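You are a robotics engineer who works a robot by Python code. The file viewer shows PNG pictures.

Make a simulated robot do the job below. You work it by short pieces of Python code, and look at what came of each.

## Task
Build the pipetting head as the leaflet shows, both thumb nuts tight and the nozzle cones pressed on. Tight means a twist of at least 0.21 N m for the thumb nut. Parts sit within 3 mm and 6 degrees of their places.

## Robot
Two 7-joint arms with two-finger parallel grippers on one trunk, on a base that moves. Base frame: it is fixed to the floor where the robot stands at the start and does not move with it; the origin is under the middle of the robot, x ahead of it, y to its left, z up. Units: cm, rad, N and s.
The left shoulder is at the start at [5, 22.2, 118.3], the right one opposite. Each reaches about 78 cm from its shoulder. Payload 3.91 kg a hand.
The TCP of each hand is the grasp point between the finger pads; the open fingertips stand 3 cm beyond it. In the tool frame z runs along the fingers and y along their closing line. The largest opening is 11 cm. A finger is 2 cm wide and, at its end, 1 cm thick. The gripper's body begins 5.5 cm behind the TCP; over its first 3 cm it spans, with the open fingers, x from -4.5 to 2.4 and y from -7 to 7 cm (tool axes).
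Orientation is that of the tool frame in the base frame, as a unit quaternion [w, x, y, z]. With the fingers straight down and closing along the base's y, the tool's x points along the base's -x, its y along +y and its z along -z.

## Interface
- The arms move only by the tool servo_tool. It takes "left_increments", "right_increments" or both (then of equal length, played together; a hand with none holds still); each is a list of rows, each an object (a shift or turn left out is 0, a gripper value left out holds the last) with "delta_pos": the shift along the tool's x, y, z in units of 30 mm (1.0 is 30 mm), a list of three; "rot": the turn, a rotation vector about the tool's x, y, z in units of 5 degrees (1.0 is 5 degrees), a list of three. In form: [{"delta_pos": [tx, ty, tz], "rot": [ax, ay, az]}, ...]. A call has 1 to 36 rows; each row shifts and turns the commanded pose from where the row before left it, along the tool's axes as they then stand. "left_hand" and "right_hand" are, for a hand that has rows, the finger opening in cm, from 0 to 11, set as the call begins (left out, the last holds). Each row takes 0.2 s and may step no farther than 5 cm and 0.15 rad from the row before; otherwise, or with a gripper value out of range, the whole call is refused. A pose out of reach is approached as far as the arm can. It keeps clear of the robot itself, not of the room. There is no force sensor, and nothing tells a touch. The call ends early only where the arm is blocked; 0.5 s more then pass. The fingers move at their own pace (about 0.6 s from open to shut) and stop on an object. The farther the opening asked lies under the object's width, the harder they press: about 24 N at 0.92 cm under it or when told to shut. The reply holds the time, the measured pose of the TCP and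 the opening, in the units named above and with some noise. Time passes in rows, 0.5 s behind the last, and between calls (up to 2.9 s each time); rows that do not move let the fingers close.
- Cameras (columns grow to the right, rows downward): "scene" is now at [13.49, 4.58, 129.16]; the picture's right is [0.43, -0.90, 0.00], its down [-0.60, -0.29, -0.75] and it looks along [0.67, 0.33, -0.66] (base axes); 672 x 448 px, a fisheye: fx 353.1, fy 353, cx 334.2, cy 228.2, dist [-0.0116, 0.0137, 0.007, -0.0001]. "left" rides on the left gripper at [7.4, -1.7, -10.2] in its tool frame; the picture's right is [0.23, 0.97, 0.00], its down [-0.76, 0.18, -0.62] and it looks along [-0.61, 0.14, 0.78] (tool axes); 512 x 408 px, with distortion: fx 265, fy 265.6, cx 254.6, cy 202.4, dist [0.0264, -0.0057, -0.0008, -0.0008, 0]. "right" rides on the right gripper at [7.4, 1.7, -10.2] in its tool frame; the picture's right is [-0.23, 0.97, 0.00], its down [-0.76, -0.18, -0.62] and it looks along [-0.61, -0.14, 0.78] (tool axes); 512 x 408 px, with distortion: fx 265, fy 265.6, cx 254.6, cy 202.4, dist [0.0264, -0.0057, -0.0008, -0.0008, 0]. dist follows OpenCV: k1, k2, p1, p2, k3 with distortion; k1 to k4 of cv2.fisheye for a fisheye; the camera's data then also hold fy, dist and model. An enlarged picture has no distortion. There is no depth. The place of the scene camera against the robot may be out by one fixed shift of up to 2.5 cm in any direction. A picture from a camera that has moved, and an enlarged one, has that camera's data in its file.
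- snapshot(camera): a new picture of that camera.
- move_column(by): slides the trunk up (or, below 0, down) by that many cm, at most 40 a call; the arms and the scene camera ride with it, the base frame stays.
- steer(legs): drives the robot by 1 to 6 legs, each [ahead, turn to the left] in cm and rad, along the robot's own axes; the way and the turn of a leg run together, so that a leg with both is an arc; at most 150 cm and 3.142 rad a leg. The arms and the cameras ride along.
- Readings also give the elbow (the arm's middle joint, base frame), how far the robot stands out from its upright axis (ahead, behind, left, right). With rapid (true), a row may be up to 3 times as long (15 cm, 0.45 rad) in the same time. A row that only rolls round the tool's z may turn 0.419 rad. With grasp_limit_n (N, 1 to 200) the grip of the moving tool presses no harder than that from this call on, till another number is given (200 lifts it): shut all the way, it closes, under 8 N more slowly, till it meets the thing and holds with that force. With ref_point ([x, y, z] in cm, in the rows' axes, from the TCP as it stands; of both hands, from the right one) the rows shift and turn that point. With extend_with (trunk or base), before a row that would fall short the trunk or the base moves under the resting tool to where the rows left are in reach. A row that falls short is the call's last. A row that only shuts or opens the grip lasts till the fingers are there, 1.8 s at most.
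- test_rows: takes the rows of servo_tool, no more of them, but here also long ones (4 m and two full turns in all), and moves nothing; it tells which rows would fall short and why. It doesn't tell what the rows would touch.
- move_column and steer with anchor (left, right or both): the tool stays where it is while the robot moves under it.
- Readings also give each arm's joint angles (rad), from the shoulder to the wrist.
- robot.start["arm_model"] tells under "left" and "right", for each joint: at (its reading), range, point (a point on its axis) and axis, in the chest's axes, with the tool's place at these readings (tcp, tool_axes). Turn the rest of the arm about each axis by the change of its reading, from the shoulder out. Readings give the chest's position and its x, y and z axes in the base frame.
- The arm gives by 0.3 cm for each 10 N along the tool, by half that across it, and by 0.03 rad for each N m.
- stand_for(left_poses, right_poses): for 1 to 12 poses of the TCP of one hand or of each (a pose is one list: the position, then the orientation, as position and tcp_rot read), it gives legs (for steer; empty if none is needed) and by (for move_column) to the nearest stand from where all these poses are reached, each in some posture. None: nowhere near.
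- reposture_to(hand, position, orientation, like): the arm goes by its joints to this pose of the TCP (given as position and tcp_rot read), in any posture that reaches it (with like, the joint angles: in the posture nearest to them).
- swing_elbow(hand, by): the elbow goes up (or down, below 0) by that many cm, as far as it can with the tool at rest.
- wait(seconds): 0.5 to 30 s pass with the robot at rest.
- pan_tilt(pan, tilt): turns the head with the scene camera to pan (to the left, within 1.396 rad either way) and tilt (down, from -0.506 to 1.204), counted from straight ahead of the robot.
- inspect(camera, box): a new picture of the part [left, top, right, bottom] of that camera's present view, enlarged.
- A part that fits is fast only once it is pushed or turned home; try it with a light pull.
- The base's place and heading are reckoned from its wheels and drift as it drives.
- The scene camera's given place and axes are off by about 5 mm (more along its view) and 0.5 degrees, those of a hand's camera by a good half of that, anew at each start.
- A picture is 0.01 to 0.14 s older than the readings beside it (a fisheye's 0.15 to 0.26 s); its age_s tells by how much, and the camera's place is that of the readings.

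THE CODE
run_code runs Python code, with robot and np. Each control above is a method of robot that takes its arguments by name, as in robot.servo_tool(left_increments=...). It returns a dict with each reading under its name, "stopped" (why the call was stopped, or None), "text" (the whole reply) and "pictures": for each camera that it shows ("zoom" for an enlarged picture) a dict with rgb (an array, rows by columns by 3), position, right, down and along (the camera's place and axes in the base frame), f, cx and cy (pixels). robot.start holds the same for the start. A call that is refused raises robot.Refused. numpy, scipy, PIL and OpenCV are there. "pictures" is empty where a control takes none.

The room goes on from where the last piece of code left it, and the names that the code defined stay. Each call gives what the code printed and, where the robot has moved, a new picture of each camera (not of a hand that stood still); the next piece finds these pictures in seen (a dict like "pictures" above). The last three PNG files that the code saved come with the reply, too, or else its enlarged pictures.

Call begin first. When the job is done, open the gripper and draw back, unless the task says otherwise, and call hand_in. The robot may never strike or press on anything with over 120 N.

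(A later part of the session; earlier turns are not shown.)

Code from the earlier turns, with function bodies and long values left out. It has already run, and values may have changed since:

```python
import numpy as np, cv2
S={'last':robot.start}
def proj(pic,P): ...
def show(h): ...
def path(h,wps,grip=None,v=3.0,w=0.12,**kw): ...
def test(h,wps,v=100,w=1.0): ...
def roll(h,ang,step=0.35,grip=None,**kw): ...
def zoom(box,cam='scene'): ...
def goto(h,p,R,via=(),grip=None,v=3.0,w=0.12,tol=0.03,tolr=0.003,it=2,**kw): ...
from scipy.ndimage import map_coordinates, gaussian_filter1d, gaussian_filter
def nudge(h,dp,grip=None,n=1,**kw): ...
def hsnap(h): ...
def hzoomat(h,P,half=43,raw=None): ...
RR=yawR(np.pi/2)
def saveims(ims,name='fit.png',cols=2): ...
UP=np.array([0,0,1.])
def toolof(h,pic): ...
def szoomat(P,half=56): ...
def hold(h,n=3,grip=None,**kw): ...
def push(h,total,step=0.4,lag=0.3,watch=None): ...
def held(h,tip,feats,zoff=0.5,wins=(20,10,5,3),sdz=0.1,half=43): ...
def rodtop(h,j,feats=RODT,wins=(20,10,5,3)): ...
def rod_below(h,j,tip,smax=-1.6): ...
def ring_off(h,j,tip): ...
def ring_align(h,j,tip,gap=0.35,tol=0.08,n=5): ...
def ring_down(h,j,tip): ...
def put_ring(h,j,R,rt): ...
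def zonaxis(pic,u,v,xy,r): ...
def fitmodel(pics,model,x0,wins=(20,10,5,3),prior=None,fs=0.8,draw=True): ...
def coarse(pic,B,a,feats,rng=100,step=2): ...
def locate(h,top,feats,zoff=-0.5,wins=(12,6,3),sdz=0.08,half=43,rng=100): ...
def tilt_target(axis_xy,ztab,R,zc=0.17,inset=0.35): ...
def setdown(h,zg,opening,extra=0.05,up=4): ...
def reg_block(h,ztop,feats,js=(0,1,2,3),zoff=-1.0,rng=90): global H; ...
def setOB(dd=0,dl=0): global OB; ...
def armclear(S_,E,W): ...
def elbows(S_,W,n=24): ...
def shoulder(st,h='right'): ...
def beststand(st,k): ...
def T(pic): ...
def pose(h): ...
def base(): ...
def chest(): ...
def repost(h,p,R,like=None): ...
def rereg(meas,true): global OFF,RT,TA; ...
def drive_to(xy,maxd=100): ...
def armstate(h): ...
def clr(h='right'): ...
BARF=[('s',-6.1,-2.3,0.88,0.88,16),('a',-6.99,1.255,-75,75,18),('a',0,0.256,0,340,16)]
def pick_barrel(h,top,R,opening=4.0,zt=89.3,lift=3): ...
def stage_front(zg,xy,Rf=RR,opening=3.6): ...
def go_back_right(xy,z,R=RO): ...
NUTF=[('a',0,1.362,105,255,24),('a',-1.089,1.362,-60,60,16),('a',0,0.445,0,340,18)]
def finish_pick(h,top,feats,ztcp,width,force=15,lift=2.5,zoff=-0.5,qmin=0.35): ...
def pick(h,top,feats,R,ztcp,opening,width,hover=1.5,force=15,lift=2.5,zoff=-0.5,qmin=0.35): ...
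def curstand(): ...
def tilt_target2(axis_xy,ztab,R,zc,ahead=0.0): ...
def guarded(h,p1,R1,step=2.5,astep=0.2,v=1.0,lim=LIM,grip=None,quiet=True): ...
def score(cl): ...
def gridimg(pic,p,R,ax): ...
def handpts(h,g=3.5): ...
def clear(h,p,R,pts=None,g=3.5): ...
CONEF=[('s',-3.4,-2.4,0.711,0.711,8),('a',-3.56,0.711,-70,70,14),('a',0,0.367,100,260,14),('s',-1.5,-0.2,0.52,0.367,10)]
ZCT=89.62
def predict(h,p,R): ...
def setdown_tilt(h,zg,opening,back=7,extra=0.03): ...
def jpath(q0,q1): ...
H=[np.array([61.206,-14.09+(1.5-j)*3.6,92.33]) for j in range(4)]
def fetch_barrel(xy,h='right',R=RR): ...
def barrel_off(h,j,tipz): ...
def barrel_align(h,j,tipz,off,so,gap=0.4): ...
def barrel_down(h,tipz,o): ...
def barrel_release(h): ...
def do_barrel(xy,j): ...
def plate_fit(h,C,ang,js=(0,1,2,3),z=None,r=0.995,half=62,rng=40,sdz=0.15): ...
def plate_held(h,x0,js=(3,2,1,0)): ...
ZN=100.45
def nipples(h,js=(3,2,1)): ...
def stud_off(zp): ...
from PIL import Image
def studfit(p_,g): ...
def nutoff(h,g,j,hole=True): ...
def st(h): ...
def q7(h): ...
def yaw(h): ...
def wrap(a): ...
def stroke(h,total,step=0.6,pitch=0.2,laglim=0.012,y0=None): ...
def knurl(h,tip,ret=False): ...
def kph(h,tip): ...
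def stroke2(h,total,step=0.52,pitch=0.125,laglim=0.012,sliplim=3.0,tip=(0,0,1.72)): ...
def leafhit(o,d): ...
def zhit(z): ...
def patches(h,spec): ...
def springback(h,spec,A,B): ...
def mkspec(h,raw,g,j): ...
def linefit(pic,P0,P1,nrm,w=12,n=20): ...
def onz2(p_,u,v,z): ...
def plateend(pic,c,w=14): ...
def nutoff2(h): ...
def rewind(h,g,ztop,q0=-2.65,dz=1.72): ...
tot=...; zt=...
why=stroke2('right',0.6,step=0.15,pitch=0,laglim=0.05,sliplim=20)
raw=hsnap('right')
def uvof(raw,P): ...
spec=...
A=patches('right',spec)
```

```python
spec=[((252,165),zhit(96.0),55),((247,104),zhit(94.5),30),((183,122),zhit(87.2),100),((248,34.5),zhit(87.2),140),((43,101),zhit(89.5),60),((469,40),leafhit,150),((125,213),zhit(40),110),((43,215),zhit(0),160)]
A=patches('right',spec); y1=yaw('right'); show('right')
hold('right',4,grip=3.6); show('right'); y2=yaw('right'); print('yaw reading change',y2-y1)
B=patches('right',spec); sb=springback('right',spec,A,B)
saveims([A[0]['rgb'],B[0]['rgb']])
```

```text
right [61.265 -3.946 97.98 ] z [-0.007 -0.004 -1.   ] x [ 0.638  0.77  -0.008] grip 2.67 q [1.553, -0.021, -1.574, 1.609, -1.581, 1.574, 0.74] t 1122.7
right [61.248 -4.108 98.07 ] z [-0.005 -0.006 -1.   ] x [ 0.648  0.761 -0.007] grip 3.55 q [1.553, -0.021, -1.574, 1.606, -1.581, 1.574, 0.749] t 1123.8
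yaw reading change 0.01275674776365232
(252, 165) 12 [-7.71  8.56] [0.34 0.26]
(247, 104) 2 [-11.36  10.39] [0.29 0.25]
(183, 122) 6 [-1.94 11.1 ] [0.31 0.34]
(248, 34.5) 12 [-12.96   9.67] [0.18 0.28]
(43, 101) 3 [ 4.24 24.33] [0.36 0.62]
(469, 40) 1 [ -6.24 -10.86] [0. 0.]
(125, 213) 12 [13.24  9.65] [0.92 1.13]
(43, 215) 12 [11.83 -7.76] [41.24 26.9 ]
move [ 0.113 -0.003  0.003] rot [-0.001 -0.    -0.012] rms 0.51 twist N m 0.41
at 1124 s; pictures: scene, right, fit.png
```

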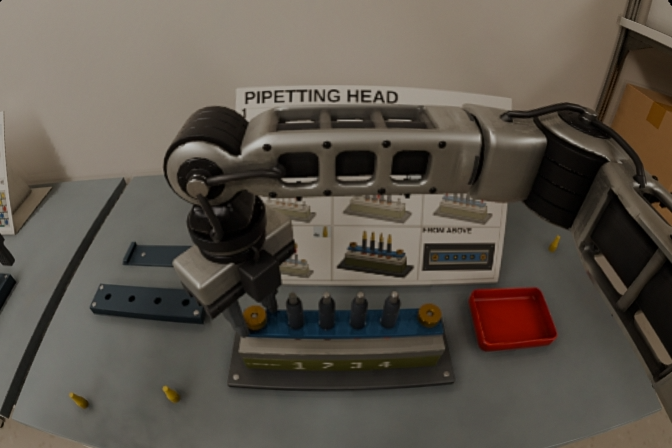

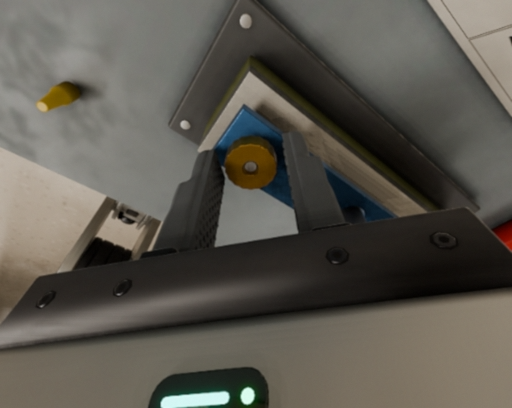

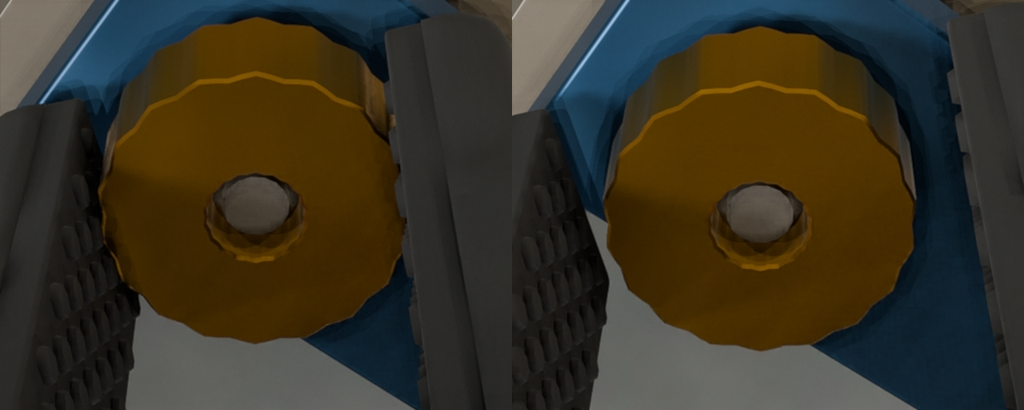

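```python
nudge('right',[0,0,3],n=3); nudge('right',[0,0,6],n=3); show('right')
print(clear('right',np.array([80,-56.1,89.5]),RR,g=3.2))
print(test('right',[(np.array([61.2,-14,107]),RR),(np.array([63,-54,107]),RR),(np.array([80,-56.3,103]),RR),(np.array([80,-56.3,89.5]),RR)]))
path('right',[(np.array([61.2,-14,107]),RR),(np.array([63,-54,107]),RR)]); show('right')
print(clr('right'))
s_=szoomat([61.2,-14.1,95.5],110); Image.fromarray(s_['rgb']).save('b.png'); print(BARF)
```

```text
right [ 61.182  -4.016 107.   ] z [-0.005 -0.006 -1.   ] x [ 0.648  0.761 -0.007] grip 3.55 q [1.702, -0.037, -1.428, 1.566, -1.431, 1.714, 0.742] t 1125.9
{'leaf': 4.600000000000003, 'foot': 13.499689437998482, 'wedge': 13.100000000000005, 'wall': 20.05000000000001, 'shelf': 15.306280415989326, 'tray': 9.455421725126815, 'table': 8.950000000000003}
every row is in reach
right [ 63.139 -54.154 106.96 ] z [ 0.005  0.004 -1.   ] x [-0.     1.     0.004] grip 3.55 q [1.543, 1.415, -1.262, 1.857, -1.492, 1.836, -1.131] t 1130.5
elbow [ 37.2 -64.2 118.1] {'leaf': 19.4, 'foot': 22.9, 'wedge': 21.4, 'wall': 36.9, 'shelf': 22.6, 'tray': 16.8, 'table': 25.8}
{'leaf': 19.38381735566052, 'foot': 22.929172621976182, 'wedge': 21.36088733626169, 'wall': 36.93781767797962, 'shelf': 22.59104375408474, 'tray': 16.846728633381236, 'table': 25.812221999999963}
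[('s', -6.1, -2.3, 0.88, 0.88, 16), ('a', -6.99, 1.255, -75, 75, 18), ('a', 0, 0.256, 0, 340, 16)]
at 1131 s; pictures: scene, right, b.png
```

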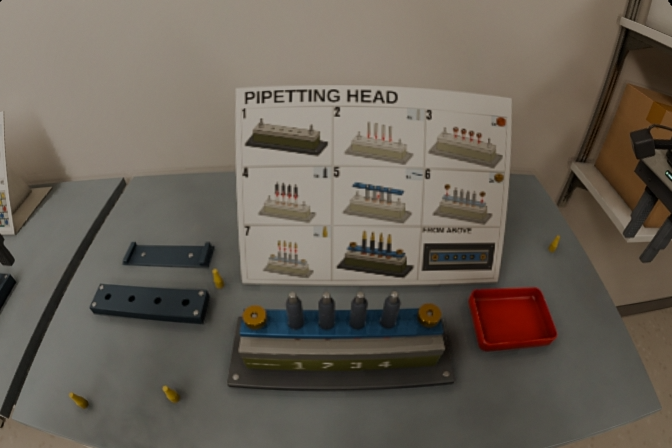

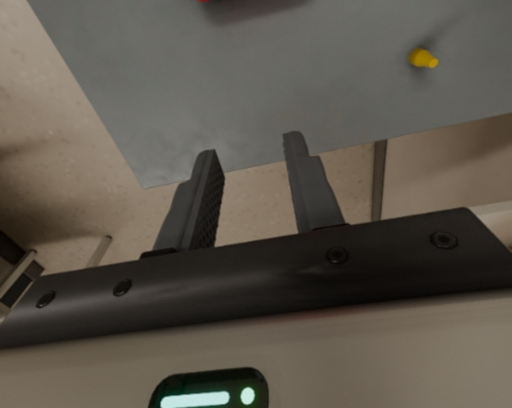

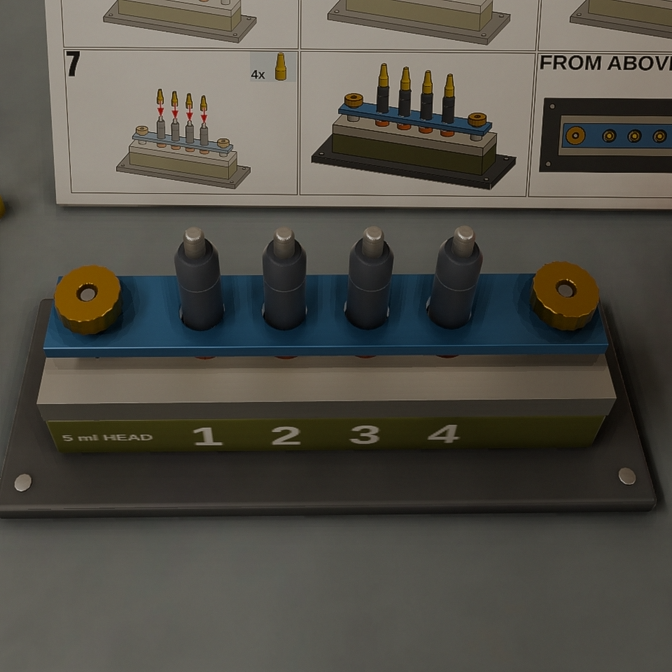

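```python
goto('right',[80,-56.5,98.5],RR,via=[(np.array([72,-56.5,103.]),RR)],grip=3.2,v=2,it=0); show('right'); clr('right')
x,q,im,p,Rt=locate('right',[80,-56.3,ZCT],CONEF,zoff=-1.8); print(x,q,p); saveims([im])
```

```text
right [ 80.105 -56.402  98.22 ] z [-0.009 -0.002 -1.   ] x [-0.002  1.    -0.002] grip 3.25 q [1.471, 0.869, -1.395, 0.969, -1.682, 1.627, -1.492] t 1132.9
elbow [ 51.3 -56.7 116.3] {'leaf': 5.8, 'foot': 17.1, 'wedge': 13.8, 'wall': 19.8, 'shelf': 15.0, 'tray': 12.4, 'table': 17.6}
[ 80.005 -56.164  89.629] 0.859375 [ 80.14  -56.406  98.288]
at 1133 s; pictures: scene, right, fit.png
```

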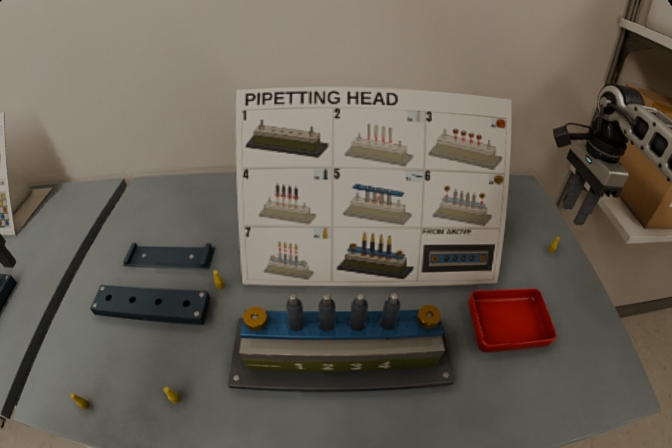

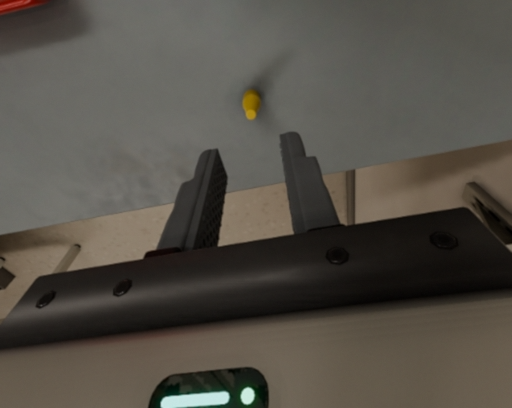

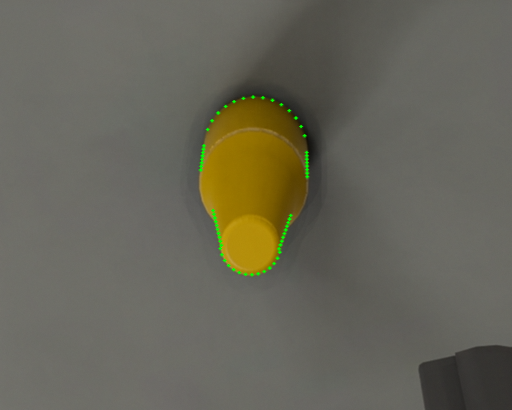

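```python
zg=pick('right',[80.0,-56.16,ZCT],CONEF,RR,89.42,3.0,1.38,force=15,zoff=-1.8); print(zg); show('right')
hold('right',3,grip=0,grasp_limit_n=200); show('right')
xh,q,im=held('right',[0,0,zg-ZCT],CONEF,zoff=1.8); print(xh,q); saveims([im]); CH=xh.copy()
```

```text
part [ 80.053 -56.265  89.669] 0.81 tool [ 80.049 -56.205  98.355]
part [ 79.933 -56.171  89.686] 0.92 tool [ 80.09  -56.114  94.245]
part [ 79.908 -56.112  89.648] 0.89 tool [ 79.893 -56.119  89.997]
right [ 79.914 -56.272  89.38 ] z [ 0.004 -0.002 -1.   ] x [-0.     1.    -0.002] grip 1.36 q [1.306, 0.845, -1.41, 0.934, -1.693, 1.433, -1.499] t 1139.1
89.37999999999997
right [ 79.998 -56.235  92.01 ] z [ 0.004 -0.002 -1.   ] x [-0.     1.    -0.002] grip 1.36 q [1.349, 0.862, -1.403, 0.969, -1.693, 1.487, -1.487] t 1140.1
right [ 80.002 -56.257  91.98 ] z [ 0.004 -0.002 -1.   ] x [-0.     1.    -0.002] grip 1.36 q [1.349, 0.862, -1.403, 0.967, -1.693, 1.487, -1.487] t 1140.8
[ 0.027 -0.003 -0.219] 0.6875
at 1141 s; pictures: scene, right, fit.png
```

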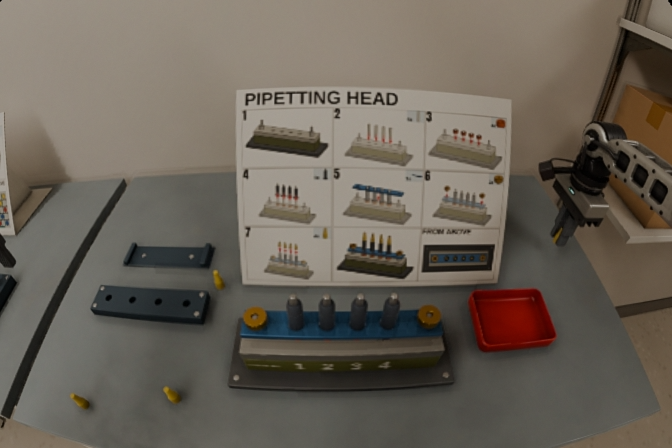

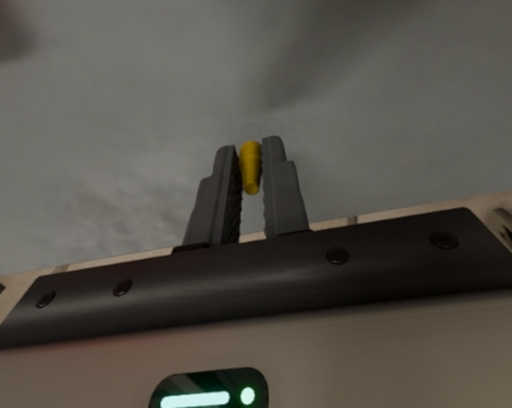

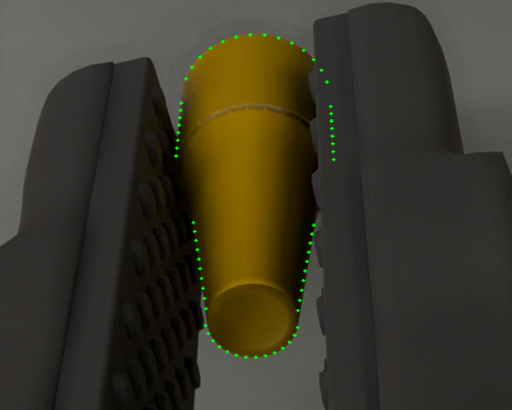

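```python
path('right',[(np.array([79,-56.5,98.]),RR),(np.array([65,-55,107.]),RR),(np.array([61.2,-45,107.]),RR),(np.array([61.2,-19.5,107.]),RR)])
goto('right',[61.17,-19.55,106.2],RR,v=1,it=0); show('right')
raw=hsnap('right'); z_=hzoomat('right',np.r_[H[3][:2],ZN],43,raw); s_=szoomat(np.r_[H[3][:2],ZN+1],56)
saveims([z_['rgb'],s_['rgb']])
```

```text
right [ 61.388 -19.516 106.15 ] z [ 0.006  0.002 -1.   ] x [-0.     1.     0.002] grip 1.36 q [1.656, 0.497, -1.398, 2.011, -1.414, 1.728, -0.049] t 1146.6
at 1147 s; pictures: scene, right, fit.png
```

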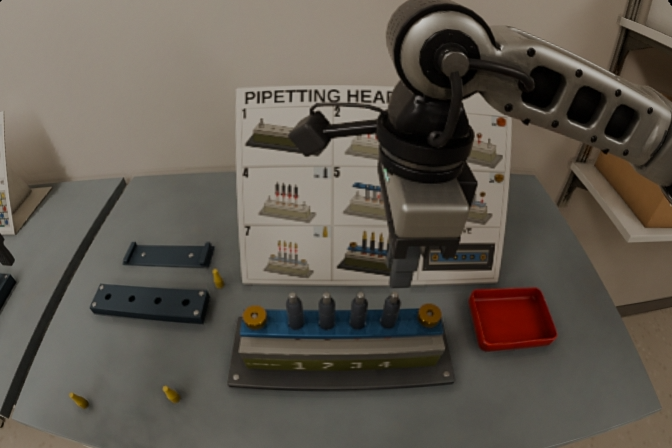

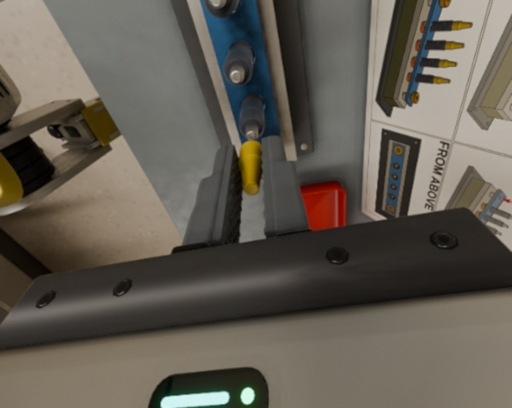

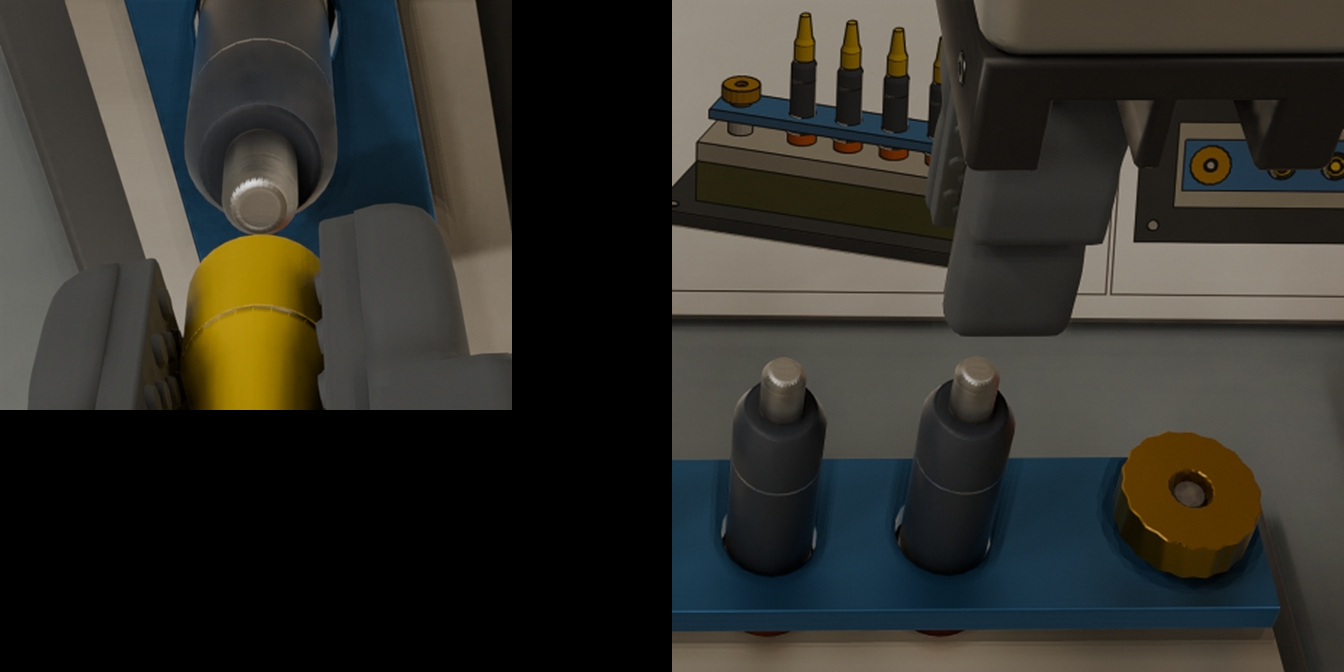

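```python
NIPF=[('a',0,0.256,0,340,14),('a',-0.14,0.39,75,285,16),('s',-1.0,-0.2,0.39,0.39,6)]
def nipoff(h,js,CH):
    raw=hsnap(h); out={}; ims=[]
    for j in js:
        g=np.r_[NP[j],ZN]; z_=hzoomat(h,g,43,raw)
        c=coarse(z_,g,UP,NIPF,40)
        x,q,im=fitmodel([z_],lambda x,i:(np.r_[x,ZN],UP,NIPF),c[:2],wins=(5,3)); ims.append(im[0]); p,R=toolof(h,z_)
        b=p+R@(CH+[0,0,3.58]); out[j]=b[:2]-x; print(j,'tip',x,round(q,2),'mouth',b,'mouth-tip',out[j])
    out['z']=b[2]; return out,ims
NP=[H[j][:2].copy() for j in range(4)]
o,ims=nipoff('right',(3,2),CH); REF=o[2]-o[3]; print('ref',REF)
nudge('right',[-o[3][0],-o[3][1],100.75-o['z']],n=3); show('right')
o,ims2=nipoff('right',(2,),CH); e=o[2]-REF; print('err',e); saveims(ims+ims2)
```

```text
3 tip [ 61.22  -19.544] 0.57 mouth [ 61.312 -19.423 102.905] mouth-tip [0.092 0.121]
2 tip [ 61.224 -15.947] 0.45 mouth [ 61.312 -19.423 102.905] mouth-tip [ 0.088 -3.477]
ref [-0.004 -3.598]
right [ 61.054 -19.626 104.02 ] z [ 0.003  0.002 -1.   ] x [-0.     1.     0.002] grip 1.36 q [1.614, 0.51, -1.429, 2.037, -1.464, 1.696, -0.047] t 1147.5
2 tip [ 61.2   -15.827] 0.5 mouth [ 61.069 -19.537 100.562] mouth-tip [-0.13 -3.71]
err [-0.126 -0.112]
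at 1148 s; pictures: scene, right, fit.png
```

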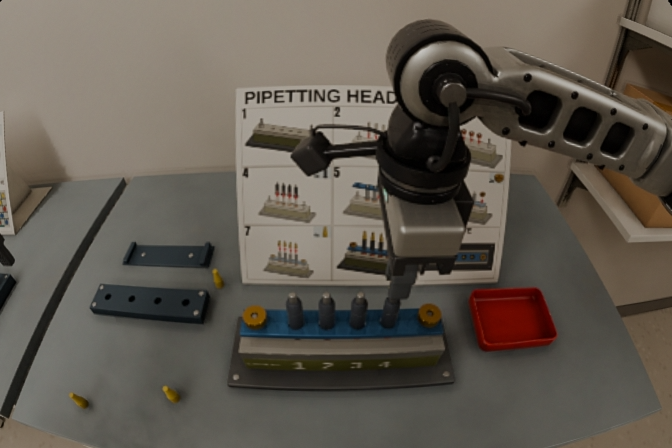

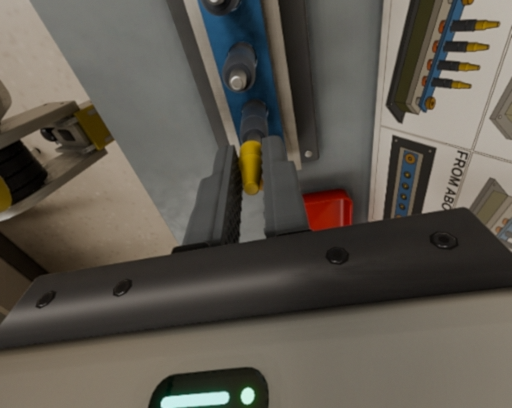

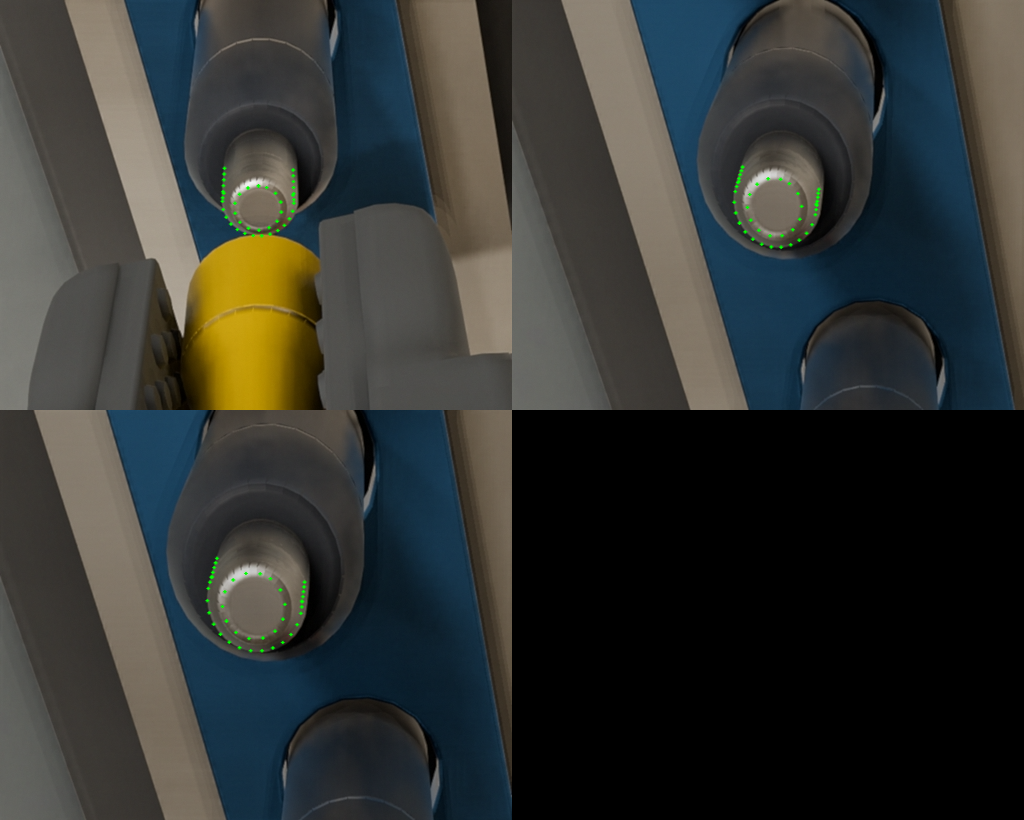

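```python
def trim(h,jref,REF,CH,n=4,tol=0.07):
    for i in range(n+1):
        o,ims=nipoff(h,(jref,),CH); e=o[jref]-REF; print('err',e)
        if np.linalg.norm(e)<tol or i==n: break
        nudge(h,[-0.65*e[0],-0.65*e[1],0],n=2)
    return e,ims
e,ims=trim('right',2,REF,CH); show('right')
assert np.linalg.norm(e)<0.1
p=push('right',1.8,step=0.2,lag=0.22); show('right')
xh,q,im=held('right',CH,CONEF,zoff=1.8); print(xh,q)
z_=hzoomat('right',np.r_[NP[3],99.5],43); s_=szoomat(np.r_[H[3][:2],ZN],45)
saveims([im,z_['rgb'],s_['rgb']])
```

```text
2 tip [ 61.2   -15.827] 0.5 mouth [ 61.069 -19.537 100.562] mouth-tip [-0.13 -3.71]
err [-0.126 -0.112]
2 tip [ 61.184 -15.949] 0.33 mouth [ 61.202 -19.487 100.62 ] mouth-tip [ 0.018 -3.538]
err [0.022 0.059]
right [ 61.231 -19.626 104.05 ] z [ 0.003  0.002 -1.   ] x [-0.     1.     0.002] grip 1.36 q [1.614, 0.504, -1.429, 2.028, -1.466, 1.696, -0.049] t 1148.1
0.2 [ 61.257 -19.467 103.72 ] lag -0.13 1.36 
0.4 [ 61.167 -19.347 103.77 ] lag 0.12 1.36 
0.6 [ 61.227 -19.427 103.44 ] lag -0.01 1.36 
0.8 [ 61.288 -19.435 103.18 ] lag -0.07 1.36 
1.0 [ 61.311 -19.567 102.92 ] lag -0.13 1.36 
1.2 [ 61.132 -19.431 102.85 ] lag 0.0 1.36 
1.4 [ 61.132 -19.503 102.68 ] lag 0.03 1.36 
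1.6 [ 61.278 -19.536 102.44 ] lag -0.01 1.36 
1.8 [ 61.24  -19.525 102.52 ] lag 0.27 1.36 
right [ 61.24  -19.525 102.52 ] z [ 0.004  0.001 -1.   ] x [-0.     1.     0.001] grip 1.36 q [1.587, 0.503, -1.454, 2.035, -1.506, 1.674, -0.047] t 1154.2
[-0.032 -0.026 -0.098] 0.515625
at 1154 s; pictures: scene, right, fit.png
```

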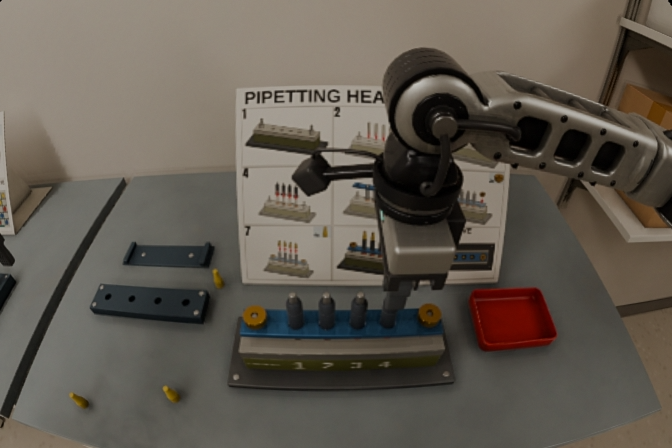

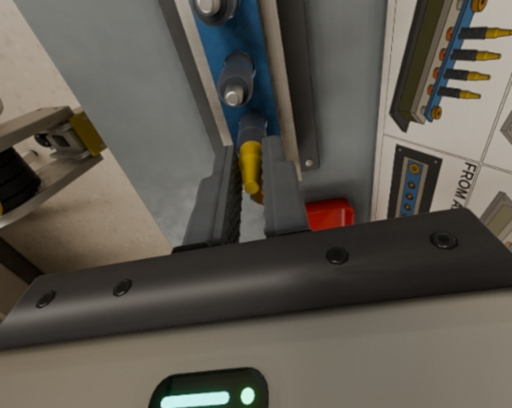

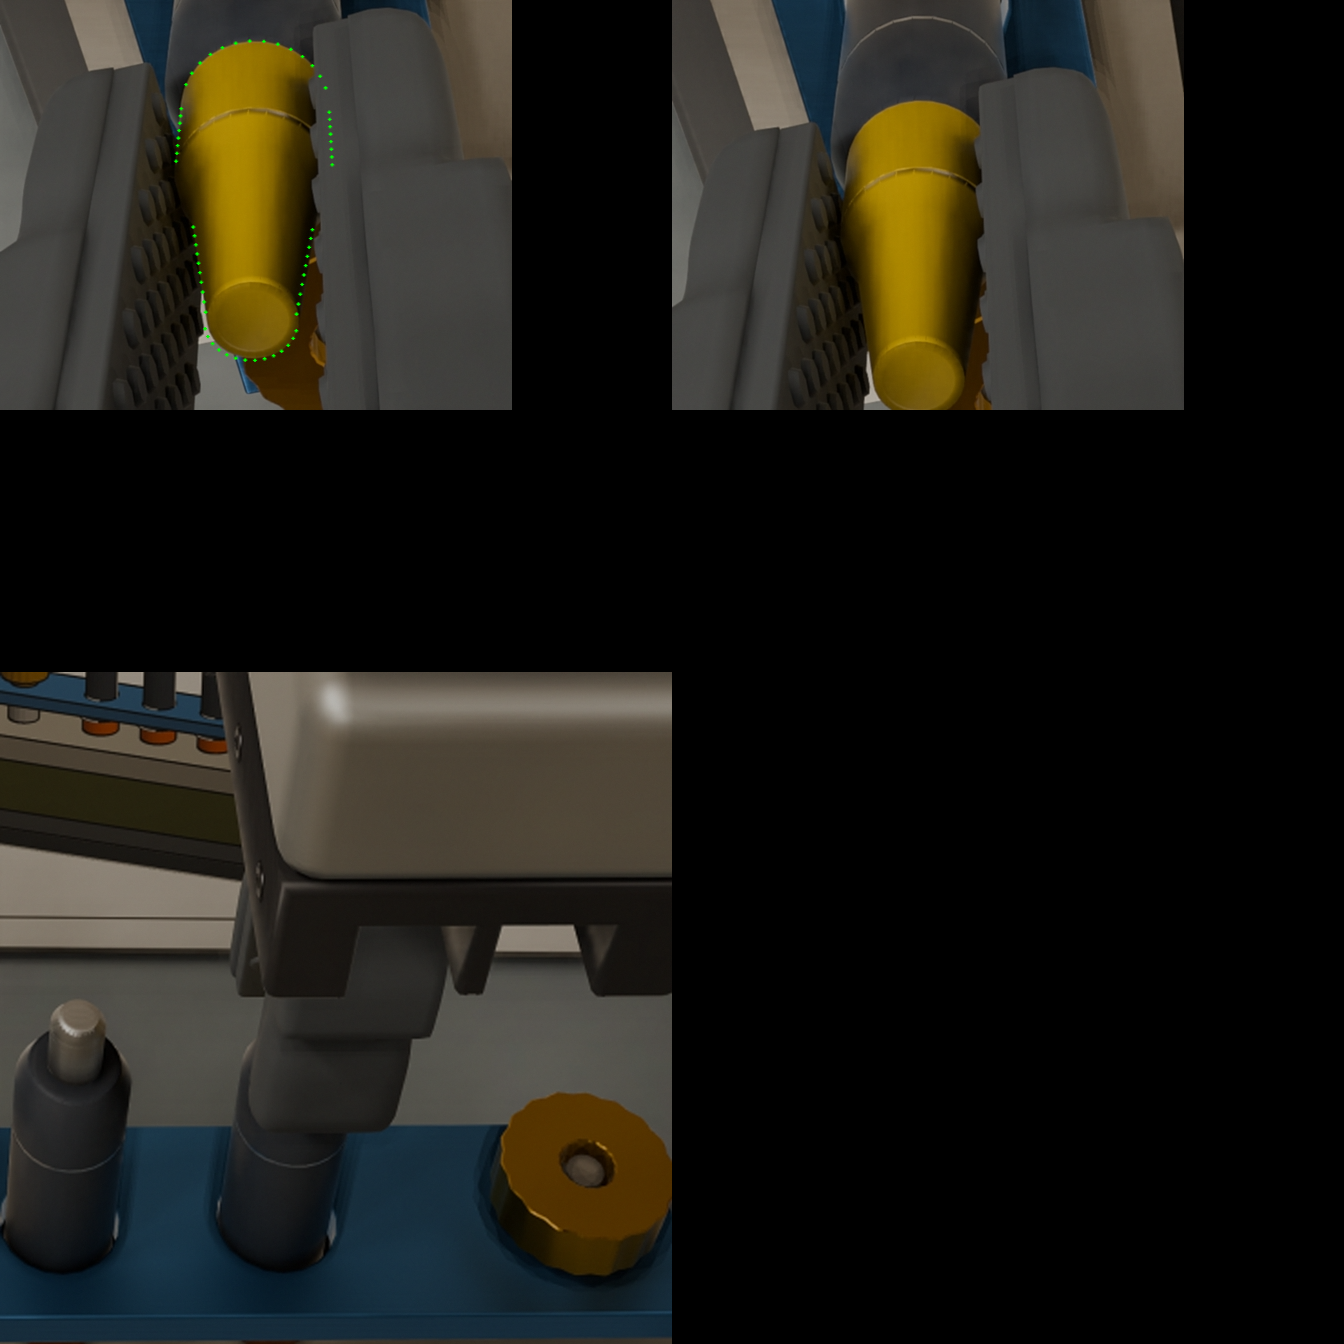

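```python
def gapim(h,j,box=None):
    z_=zoom([208,100,294,168.8] if h=='right' else [218,100,304,168.8],h); return z_['rgb']
def gap(im,u0=None):
    a=im.astype(float); yel=(a[...,0]-a[...,2])>45
    cols=[u for u in range(190,330) if yel[:,u].any()]; tops=np.array([np.argmax(yel[:,u]) for u in cols]); 
    u=int(np.mean(np.array(cols)[tops<=tops.min()+2])); vb=tops.min()
    g=a[:,u-10:u+11].mean((1,2)); seg=g[:max(vb-25,5)]; r=seg-gaussian_filter(seg,4); vs=int(np.argmax(r[5:-3])+5)
    return vb,vs,vb-vs
ims=[gapim('right',3)]; print(gap(ims[0]))
zc=pose('right')[0][2]-0.25
for k in range(4):
    nudge('right',[0,0,-0.15],n=2); zc-=0.15; p=pose('right')[0]; ims.append(gapim('right',3)); print(p,'lag',round(p[2]-zc,2),S['last']['right_grip_width'],gap(ims[-1]))
saveims([ims[0],ims[-1]])
```

```text
(np.int64(242), 159, np.int64(83))
[ 61.252 -19.518 102.51 ] lag 0.39 1.36 (np.int64(242), 159, np.int64(83))
[ 61.255 -19.508 102.5  ] lag 0.53 1.36 (np.int64(244), 160, np.int64(84))
[ 61.283 -19.308 102.46 ] lag 0.64 1.37 (np.int64(248), 164, np.int64(84))
[ 61.297 -19.437 102.14 ] lag 0.47 1.37 (np.int64(257), 172, np.int64(85))
at 1157 s; pictures: scene, fit.png
```

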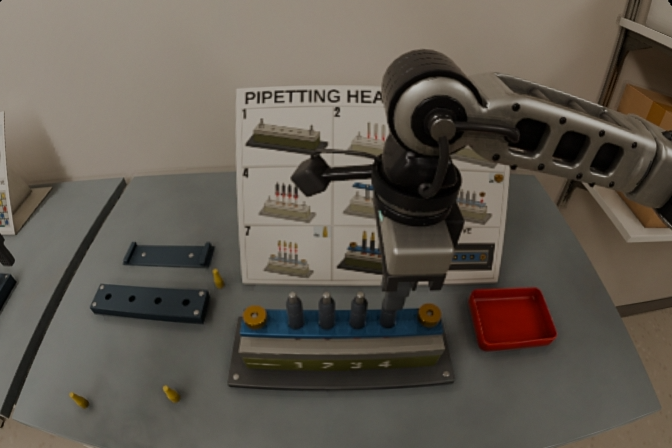

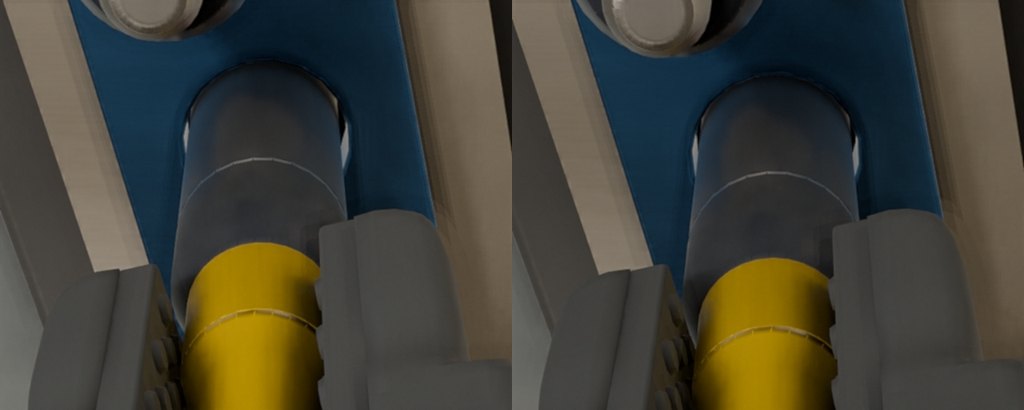

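```python
nudge('right',[0,0,0.5],n=2); show('right')
hold('right',3,grip=2.6); show('right'); g0=gapim('right',3); print(gap(g0))
nudge('right',[0,0,2],n=3); nudge('right',[0,0,4],n=3); nudge('right',[0,-8,0],n=4); show('right')
s_=szoomat(np.r_[H[3][:2],ZN]+[0,1.5,0],56); Image.fromarray(s_['rgb']).resize((1008,1008)).save('b.png')
```

```text
right [ 61.235 -19.471 102.15 ] z [ 0.003 -0.    -1.   ] x [ 0.003  1.    -0.   ] grip 1.31 q [1.581, 0.504, -1.457, 2.035, -1.51, 1.67, -0.047] t 1158.0
right [ 61.12  -19.437 102.16 ] z [ 0.003 -0.    -1.   ] x [ 0.003  1.    -0.   ] grip 2.61 q [1.58, 0.504, -1.457, 2.037, -1.511, 1.67, -0.045] t 1159.0
(np.int64(279), 189, np.int64(90))
right [ 61.208 -27.345 108.28 ] z [ 0.003  0.002 -1.   ] x [0.001 1.    0.002] grip 2.61 q [1.674, 0.763, -1.339, 2.101, -1.349, 1.787, -0.211] t 1162.3
at 1162 s; pictures: scene, right, b.png
```

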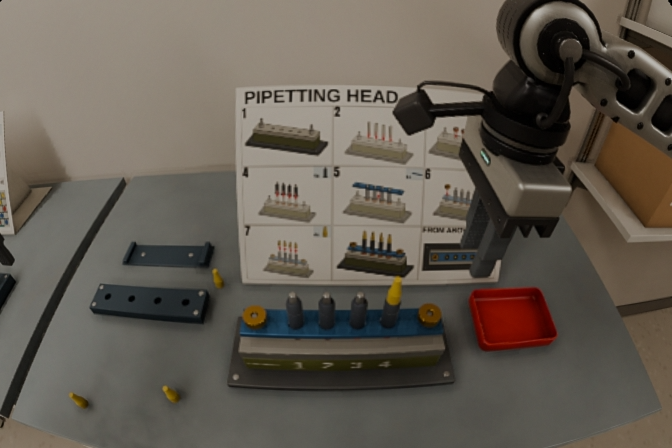

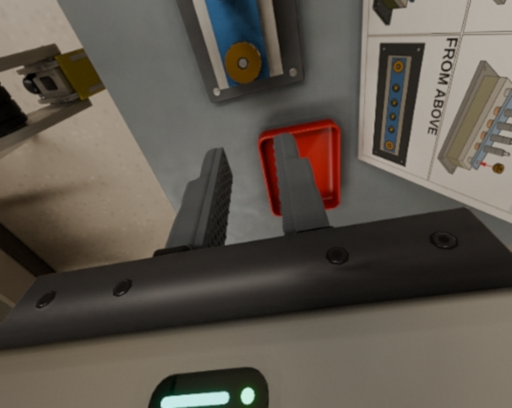

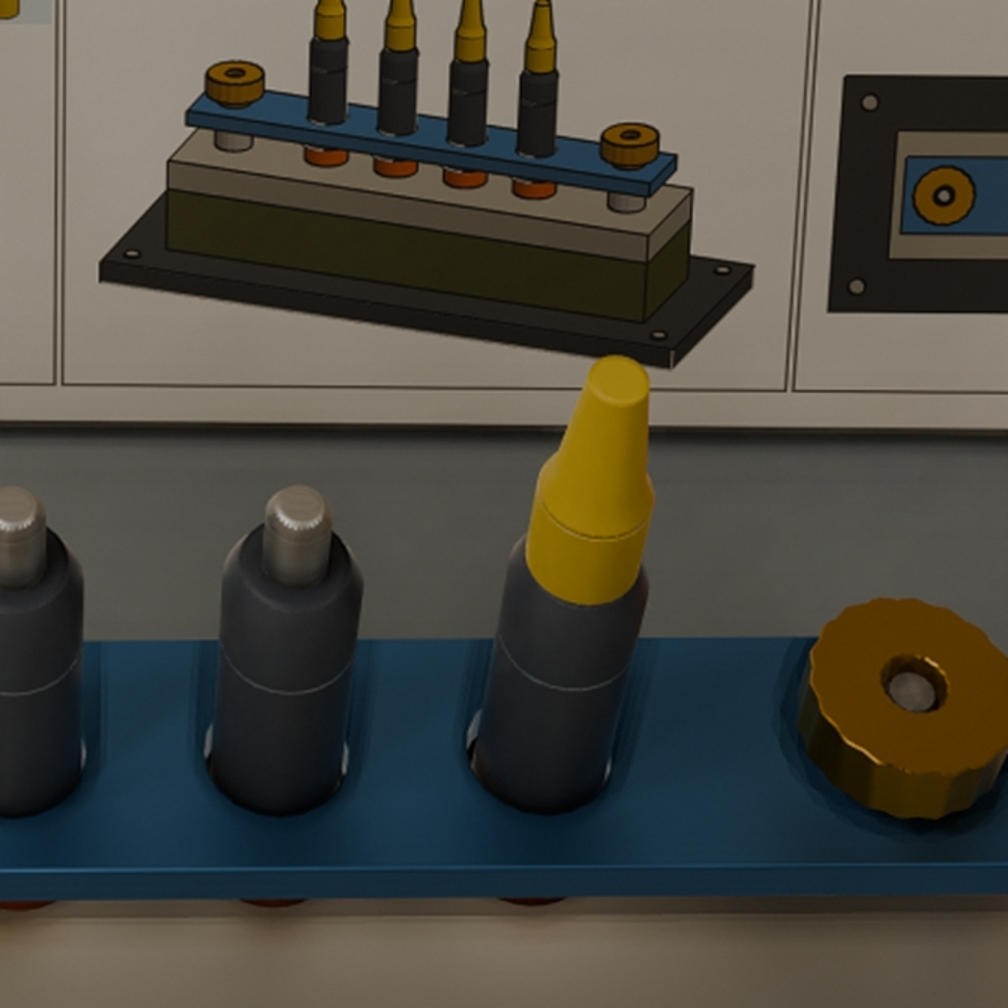

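```python
def conez(js,half=45):
    """cone top and mouth against the barrel's seam, from the scene camera"""
    out={}; ims=[]
    for j in js:
        s_=szoomat(np.r_[H[j][:2],100.0],half)
        FS=[('a',0,0.88,-65,65,20),('s',-1.8,0.8,0.88,0.88,12)]
        c=coarse(s_,np.r_[H[j][:2],ZSEAM],UP,FS,30)
        b,q,_=fitmodel([s_],lambda x,i:(np.r_[x,ZSEAM],UP,FS),c[:2],wins=(4,3))
        best=None
        for z0 in (102.6,102.8,103.0,103.2):
            x,q2,im=fitmodel([s_],lambda x,i:(np.r_[b[0],x[0],x[1]],UP,CONEF),[b[1],z0],wins=(8,4,3))
            if best is None or q2>best[1]: best=(x,q2)
        x,q2=best
        _,_,im=fitmodel([s_],lambda y,i:[(np.r_[b+y*0,ZSEAM],UP,FS),(np.r_[b[0],x[0],x[1]],UP,CONEF)],[0,0],wins=(1,))
        print(j,'barrel',b,round(q,2),'cone l,z',x,round(q2,2)); out[j]=x[1]; ims.append(im[0])
    return out,ims
s_=szoomat(np.r_[H[3][:2],100.0],45)
print([ (z,proj(s_,np.array([H[3][0]-0.88,H[3][1]+0.2,z])).round()) for z in (97,97.3,97.6,97.9)])
Image.fromarray(s_['rgb']).save('b.png')
```

```text
[(97, array([291., 486.])), (97.3, array([294., 475.])), (97.6, array([296., 464.])), (97.9, array([298., 452.]))]
at 1162 s; pictures: b.png
```

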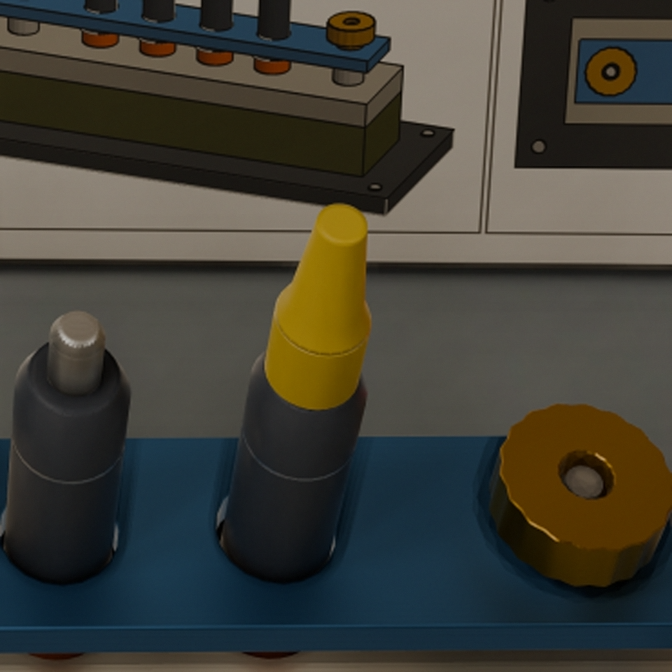

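```python
ZSEAM=97.2
def conepx(j,half=45):
    s_=szoomat(np.r_[H[j][:2],100.0],half); a=s_['rgb'].astype(float); Y=(a[...,0]+a[...,1])/2-a[...,2]
    def prof(P,n,w=7):
        u,v=proj(s_,np.array(P)); u=int(round(u)); v=int(round(v)); return u,v-n
    u,v0=prof([H[j][0]-0.88,H[j][1],ZSEAM],22); g=a[v0:v0+45,u-8:u+9].mean((1,2)); r=gaussian_filter(g,0.8)-gaussian_filter(g,4); k=int(np.argmax(r[2:-2])+2)
    vs=v0+k+0.5*(r[k-1]-r[k+1])/(r[k-1]-2*r[k]+r[k+1])
    def edge(P,sg):
        u,v0=prof(P,25); g=np.gradient(gaussian_filter(Y[v0:v0+51,u-5:u+6].mean(1),0.8))*sg; k=int(np.argmax(g[2:-2])+2)
        return v0+k+0.5*(g[k-1]-g[k+1])/(g[k-1]-2*g[k]+g[k+1])
    vb=edge([H[j][0]-0.71,H[j][1],99.25],-1); vt=edge([H[j][0]+0.33,H[j][1],102.85],1)
    pc=proj(s_,np.array([H[j][0]-0.8,H[j][1],98.5]))[1]-proj(s_,np.array([H[j][0]-0.8,H[j][1],99.5]))[1]
    print('cone',j,'seam',round(vs,1),'mouth-seam',round(vs-vb,1),'top-seam',round(vs-vt,1),'px/cm',round(pc,1)); return s_['rgb']
im0=conepx(3)
goto('right',[61.2,-19.5,108],RR,v=2,it=0); goto('right',[61.2,-19.5,106.8],RR,v=1,it=0)
x,q,im,p,Rt=locate('right',[61.2,-19.5,102.8],CONEF,zoff=-1.8,rng=40,sdz=0.2); print(x,q,p)
nudge('right',[x[0]-p[0],x[1]-p[1],102.8-p[2]],n=5); show('right')
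x,q,im,p,Rt=locate('right',[61.2,-19.5,102.8],CONEF,zoff=-1.8,rng=30,sdz=0.2); print(x,q,p,Rt.T@(x-p))
hold('right',8,grip=0,grasp_limit_n=3); show('right'); ims=[gapim('right',3)]; print(gap(ims[-1]))
for k in range(3):
    nudge('right',[0,0,0.2],n=2); show('right'); ims.append(gapim('right',3)); print(gap(ims[-1]))
saveims(ims)
```

```text
cone 3 seam 479.2 mouth-seam 70.0 top-seam 275.3 px/cm 39.1
[ 61.198 -19.507 102.731] 0.75 [ 61.108 -19.331 106.742]
right [ 61.329 -19.436 102.86 ] z [-0.002 -0.001 -1.   ] x [-0.     1.    -0.001] grip 2.61 q [1.592, 0.499, -1.442, 2.028, -1.491, 1.689, -0.049] t 1165.8
[ 61.163 -19.484 102.717] 0.765625 [ 61.186 -19.364 102.88 ] [-0.12  -0.023  0.163]
right [ 61.306 -19.409 102.85 ] z [-0.003 -0.002 -1.   ] x [-0.009  1.    -0.002] grip 1.4 q [1.592, 0.499, -1.442, 2.028, -1.491, 1.689, -0.056] t 1168.3
(np.int64(240), 155, np.int64(85))
right [ 61.369 -19.334 103.22 ] z [-0.005 -0.004 -1.   ] x [-0.009  1.    -0.004] grip 1.41 q [1.628, 0.497, -1.468, 2.025, -1.464, 1.669, -0.056] t 1169.2
(np.int64(234), 151, np.int64(83))
right [ 61.323 -19.351 103.22 ] z [-0.003 -0.002 -1.   ] x [-0.009  1.    -0.002] grip 1.4 q [1.627, 0.499, -1.468, 2.026, -1.466, 1.669, -0.056] t 1169.7
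(np.int64(232), 149, np.int64(83))
right [ 61.139 -19.339 103.47 ] z [-0.003 -0.002 -1.   ] x [-0.009  1.    -0.002] grip 1.36 q [1.63, 0.499, -1.463, 2.025, -1.461, 1.672, -0.058] t 1170.5
(np.int64(222), 140, np.int64(82))
at 1170 s; pictures: scene, right, fit.png
```

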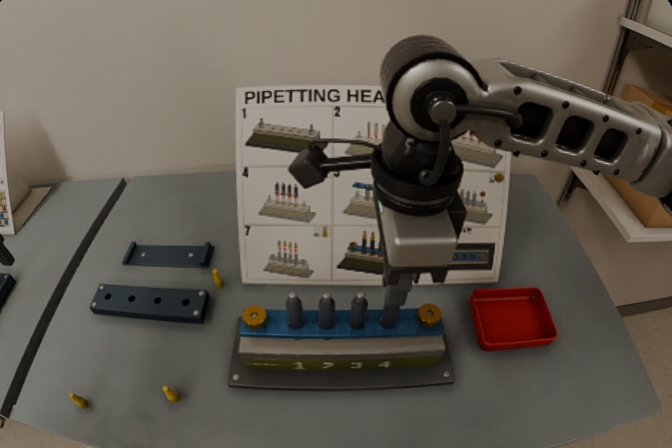

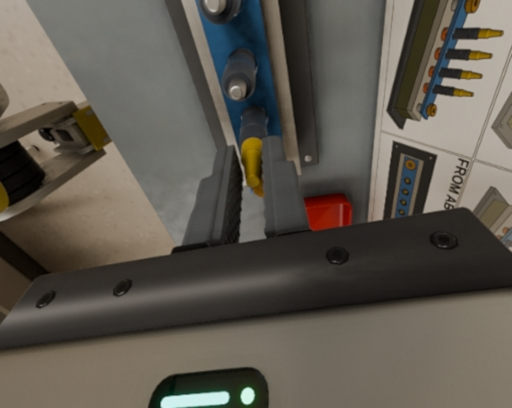

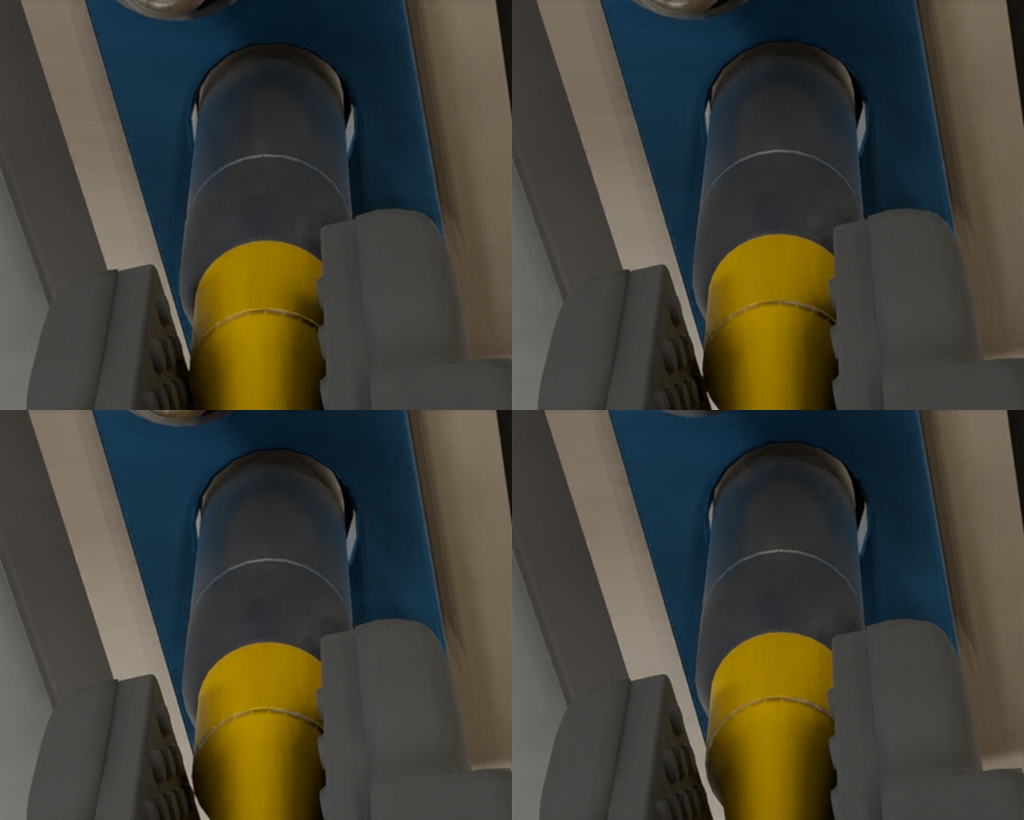

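```python
hold('right',3,grip=2.6,grasp_limit_n=200); nudge('right',[0,0,3.6],n=4); show('right')
hold('right',4,grip=0); 
p=pose('right')[0]; nudge('right',[61.19-0.45-p[0],-19.5-p[1],106.2-p[2]],n=3); show('right')
z_=hzoomat('right',[61.2,-19.5,102.3],43); ims=[z_['rgb']]
p=push('right',1.6,step=0.2,lag=0.2); show('right')
z_=hzoomat('right',[61.2,-19.5,102.3],43); ims+=[z_['rgb']]
saveims(ims)
```

```text
right [ 61.183 -19.258 107.09 ] z [-0.003 -0.002 -1.   ] x [-0.009  1.    -0.002] grip 2.55 q [1.693, 0.487, -1.405, 1.995, -1.375, 1.731, -0.061] t 1172.6
right [ 60.747 -19.463 106.1  ] z [-0.003 -0.002 -1.   ] x [-0.009  1.    -0.002] grip 0.01 q [1.676, 0.499, -1.415, 2.023, -1.393, 1.717, -0.049] t 1174.8
0.2 [ 60.772 -19.627 105.89 ] lag -0.01 0.01 
0.4 [ 60.823 -19.454 105.73 ] lag 0.03 0.01 
0.6 [ 60.728 -19.53  105.68 ] lag 0.18 0.01 
0.8 [ 60.805 -19.584 105.64 ] lag 0.34 0.01 
right [ 60.805 -19.584 105.64 ] z [-0.002 -0.001 -1.   ] x [-0.009  1.    -0.001] grip 0.01 q [1.663, 0.503, -1.424, 2.03, -1.41, 1.707, -0.049] t 1177.4
at 1177 s; pictures: scene, right, fit.png
```

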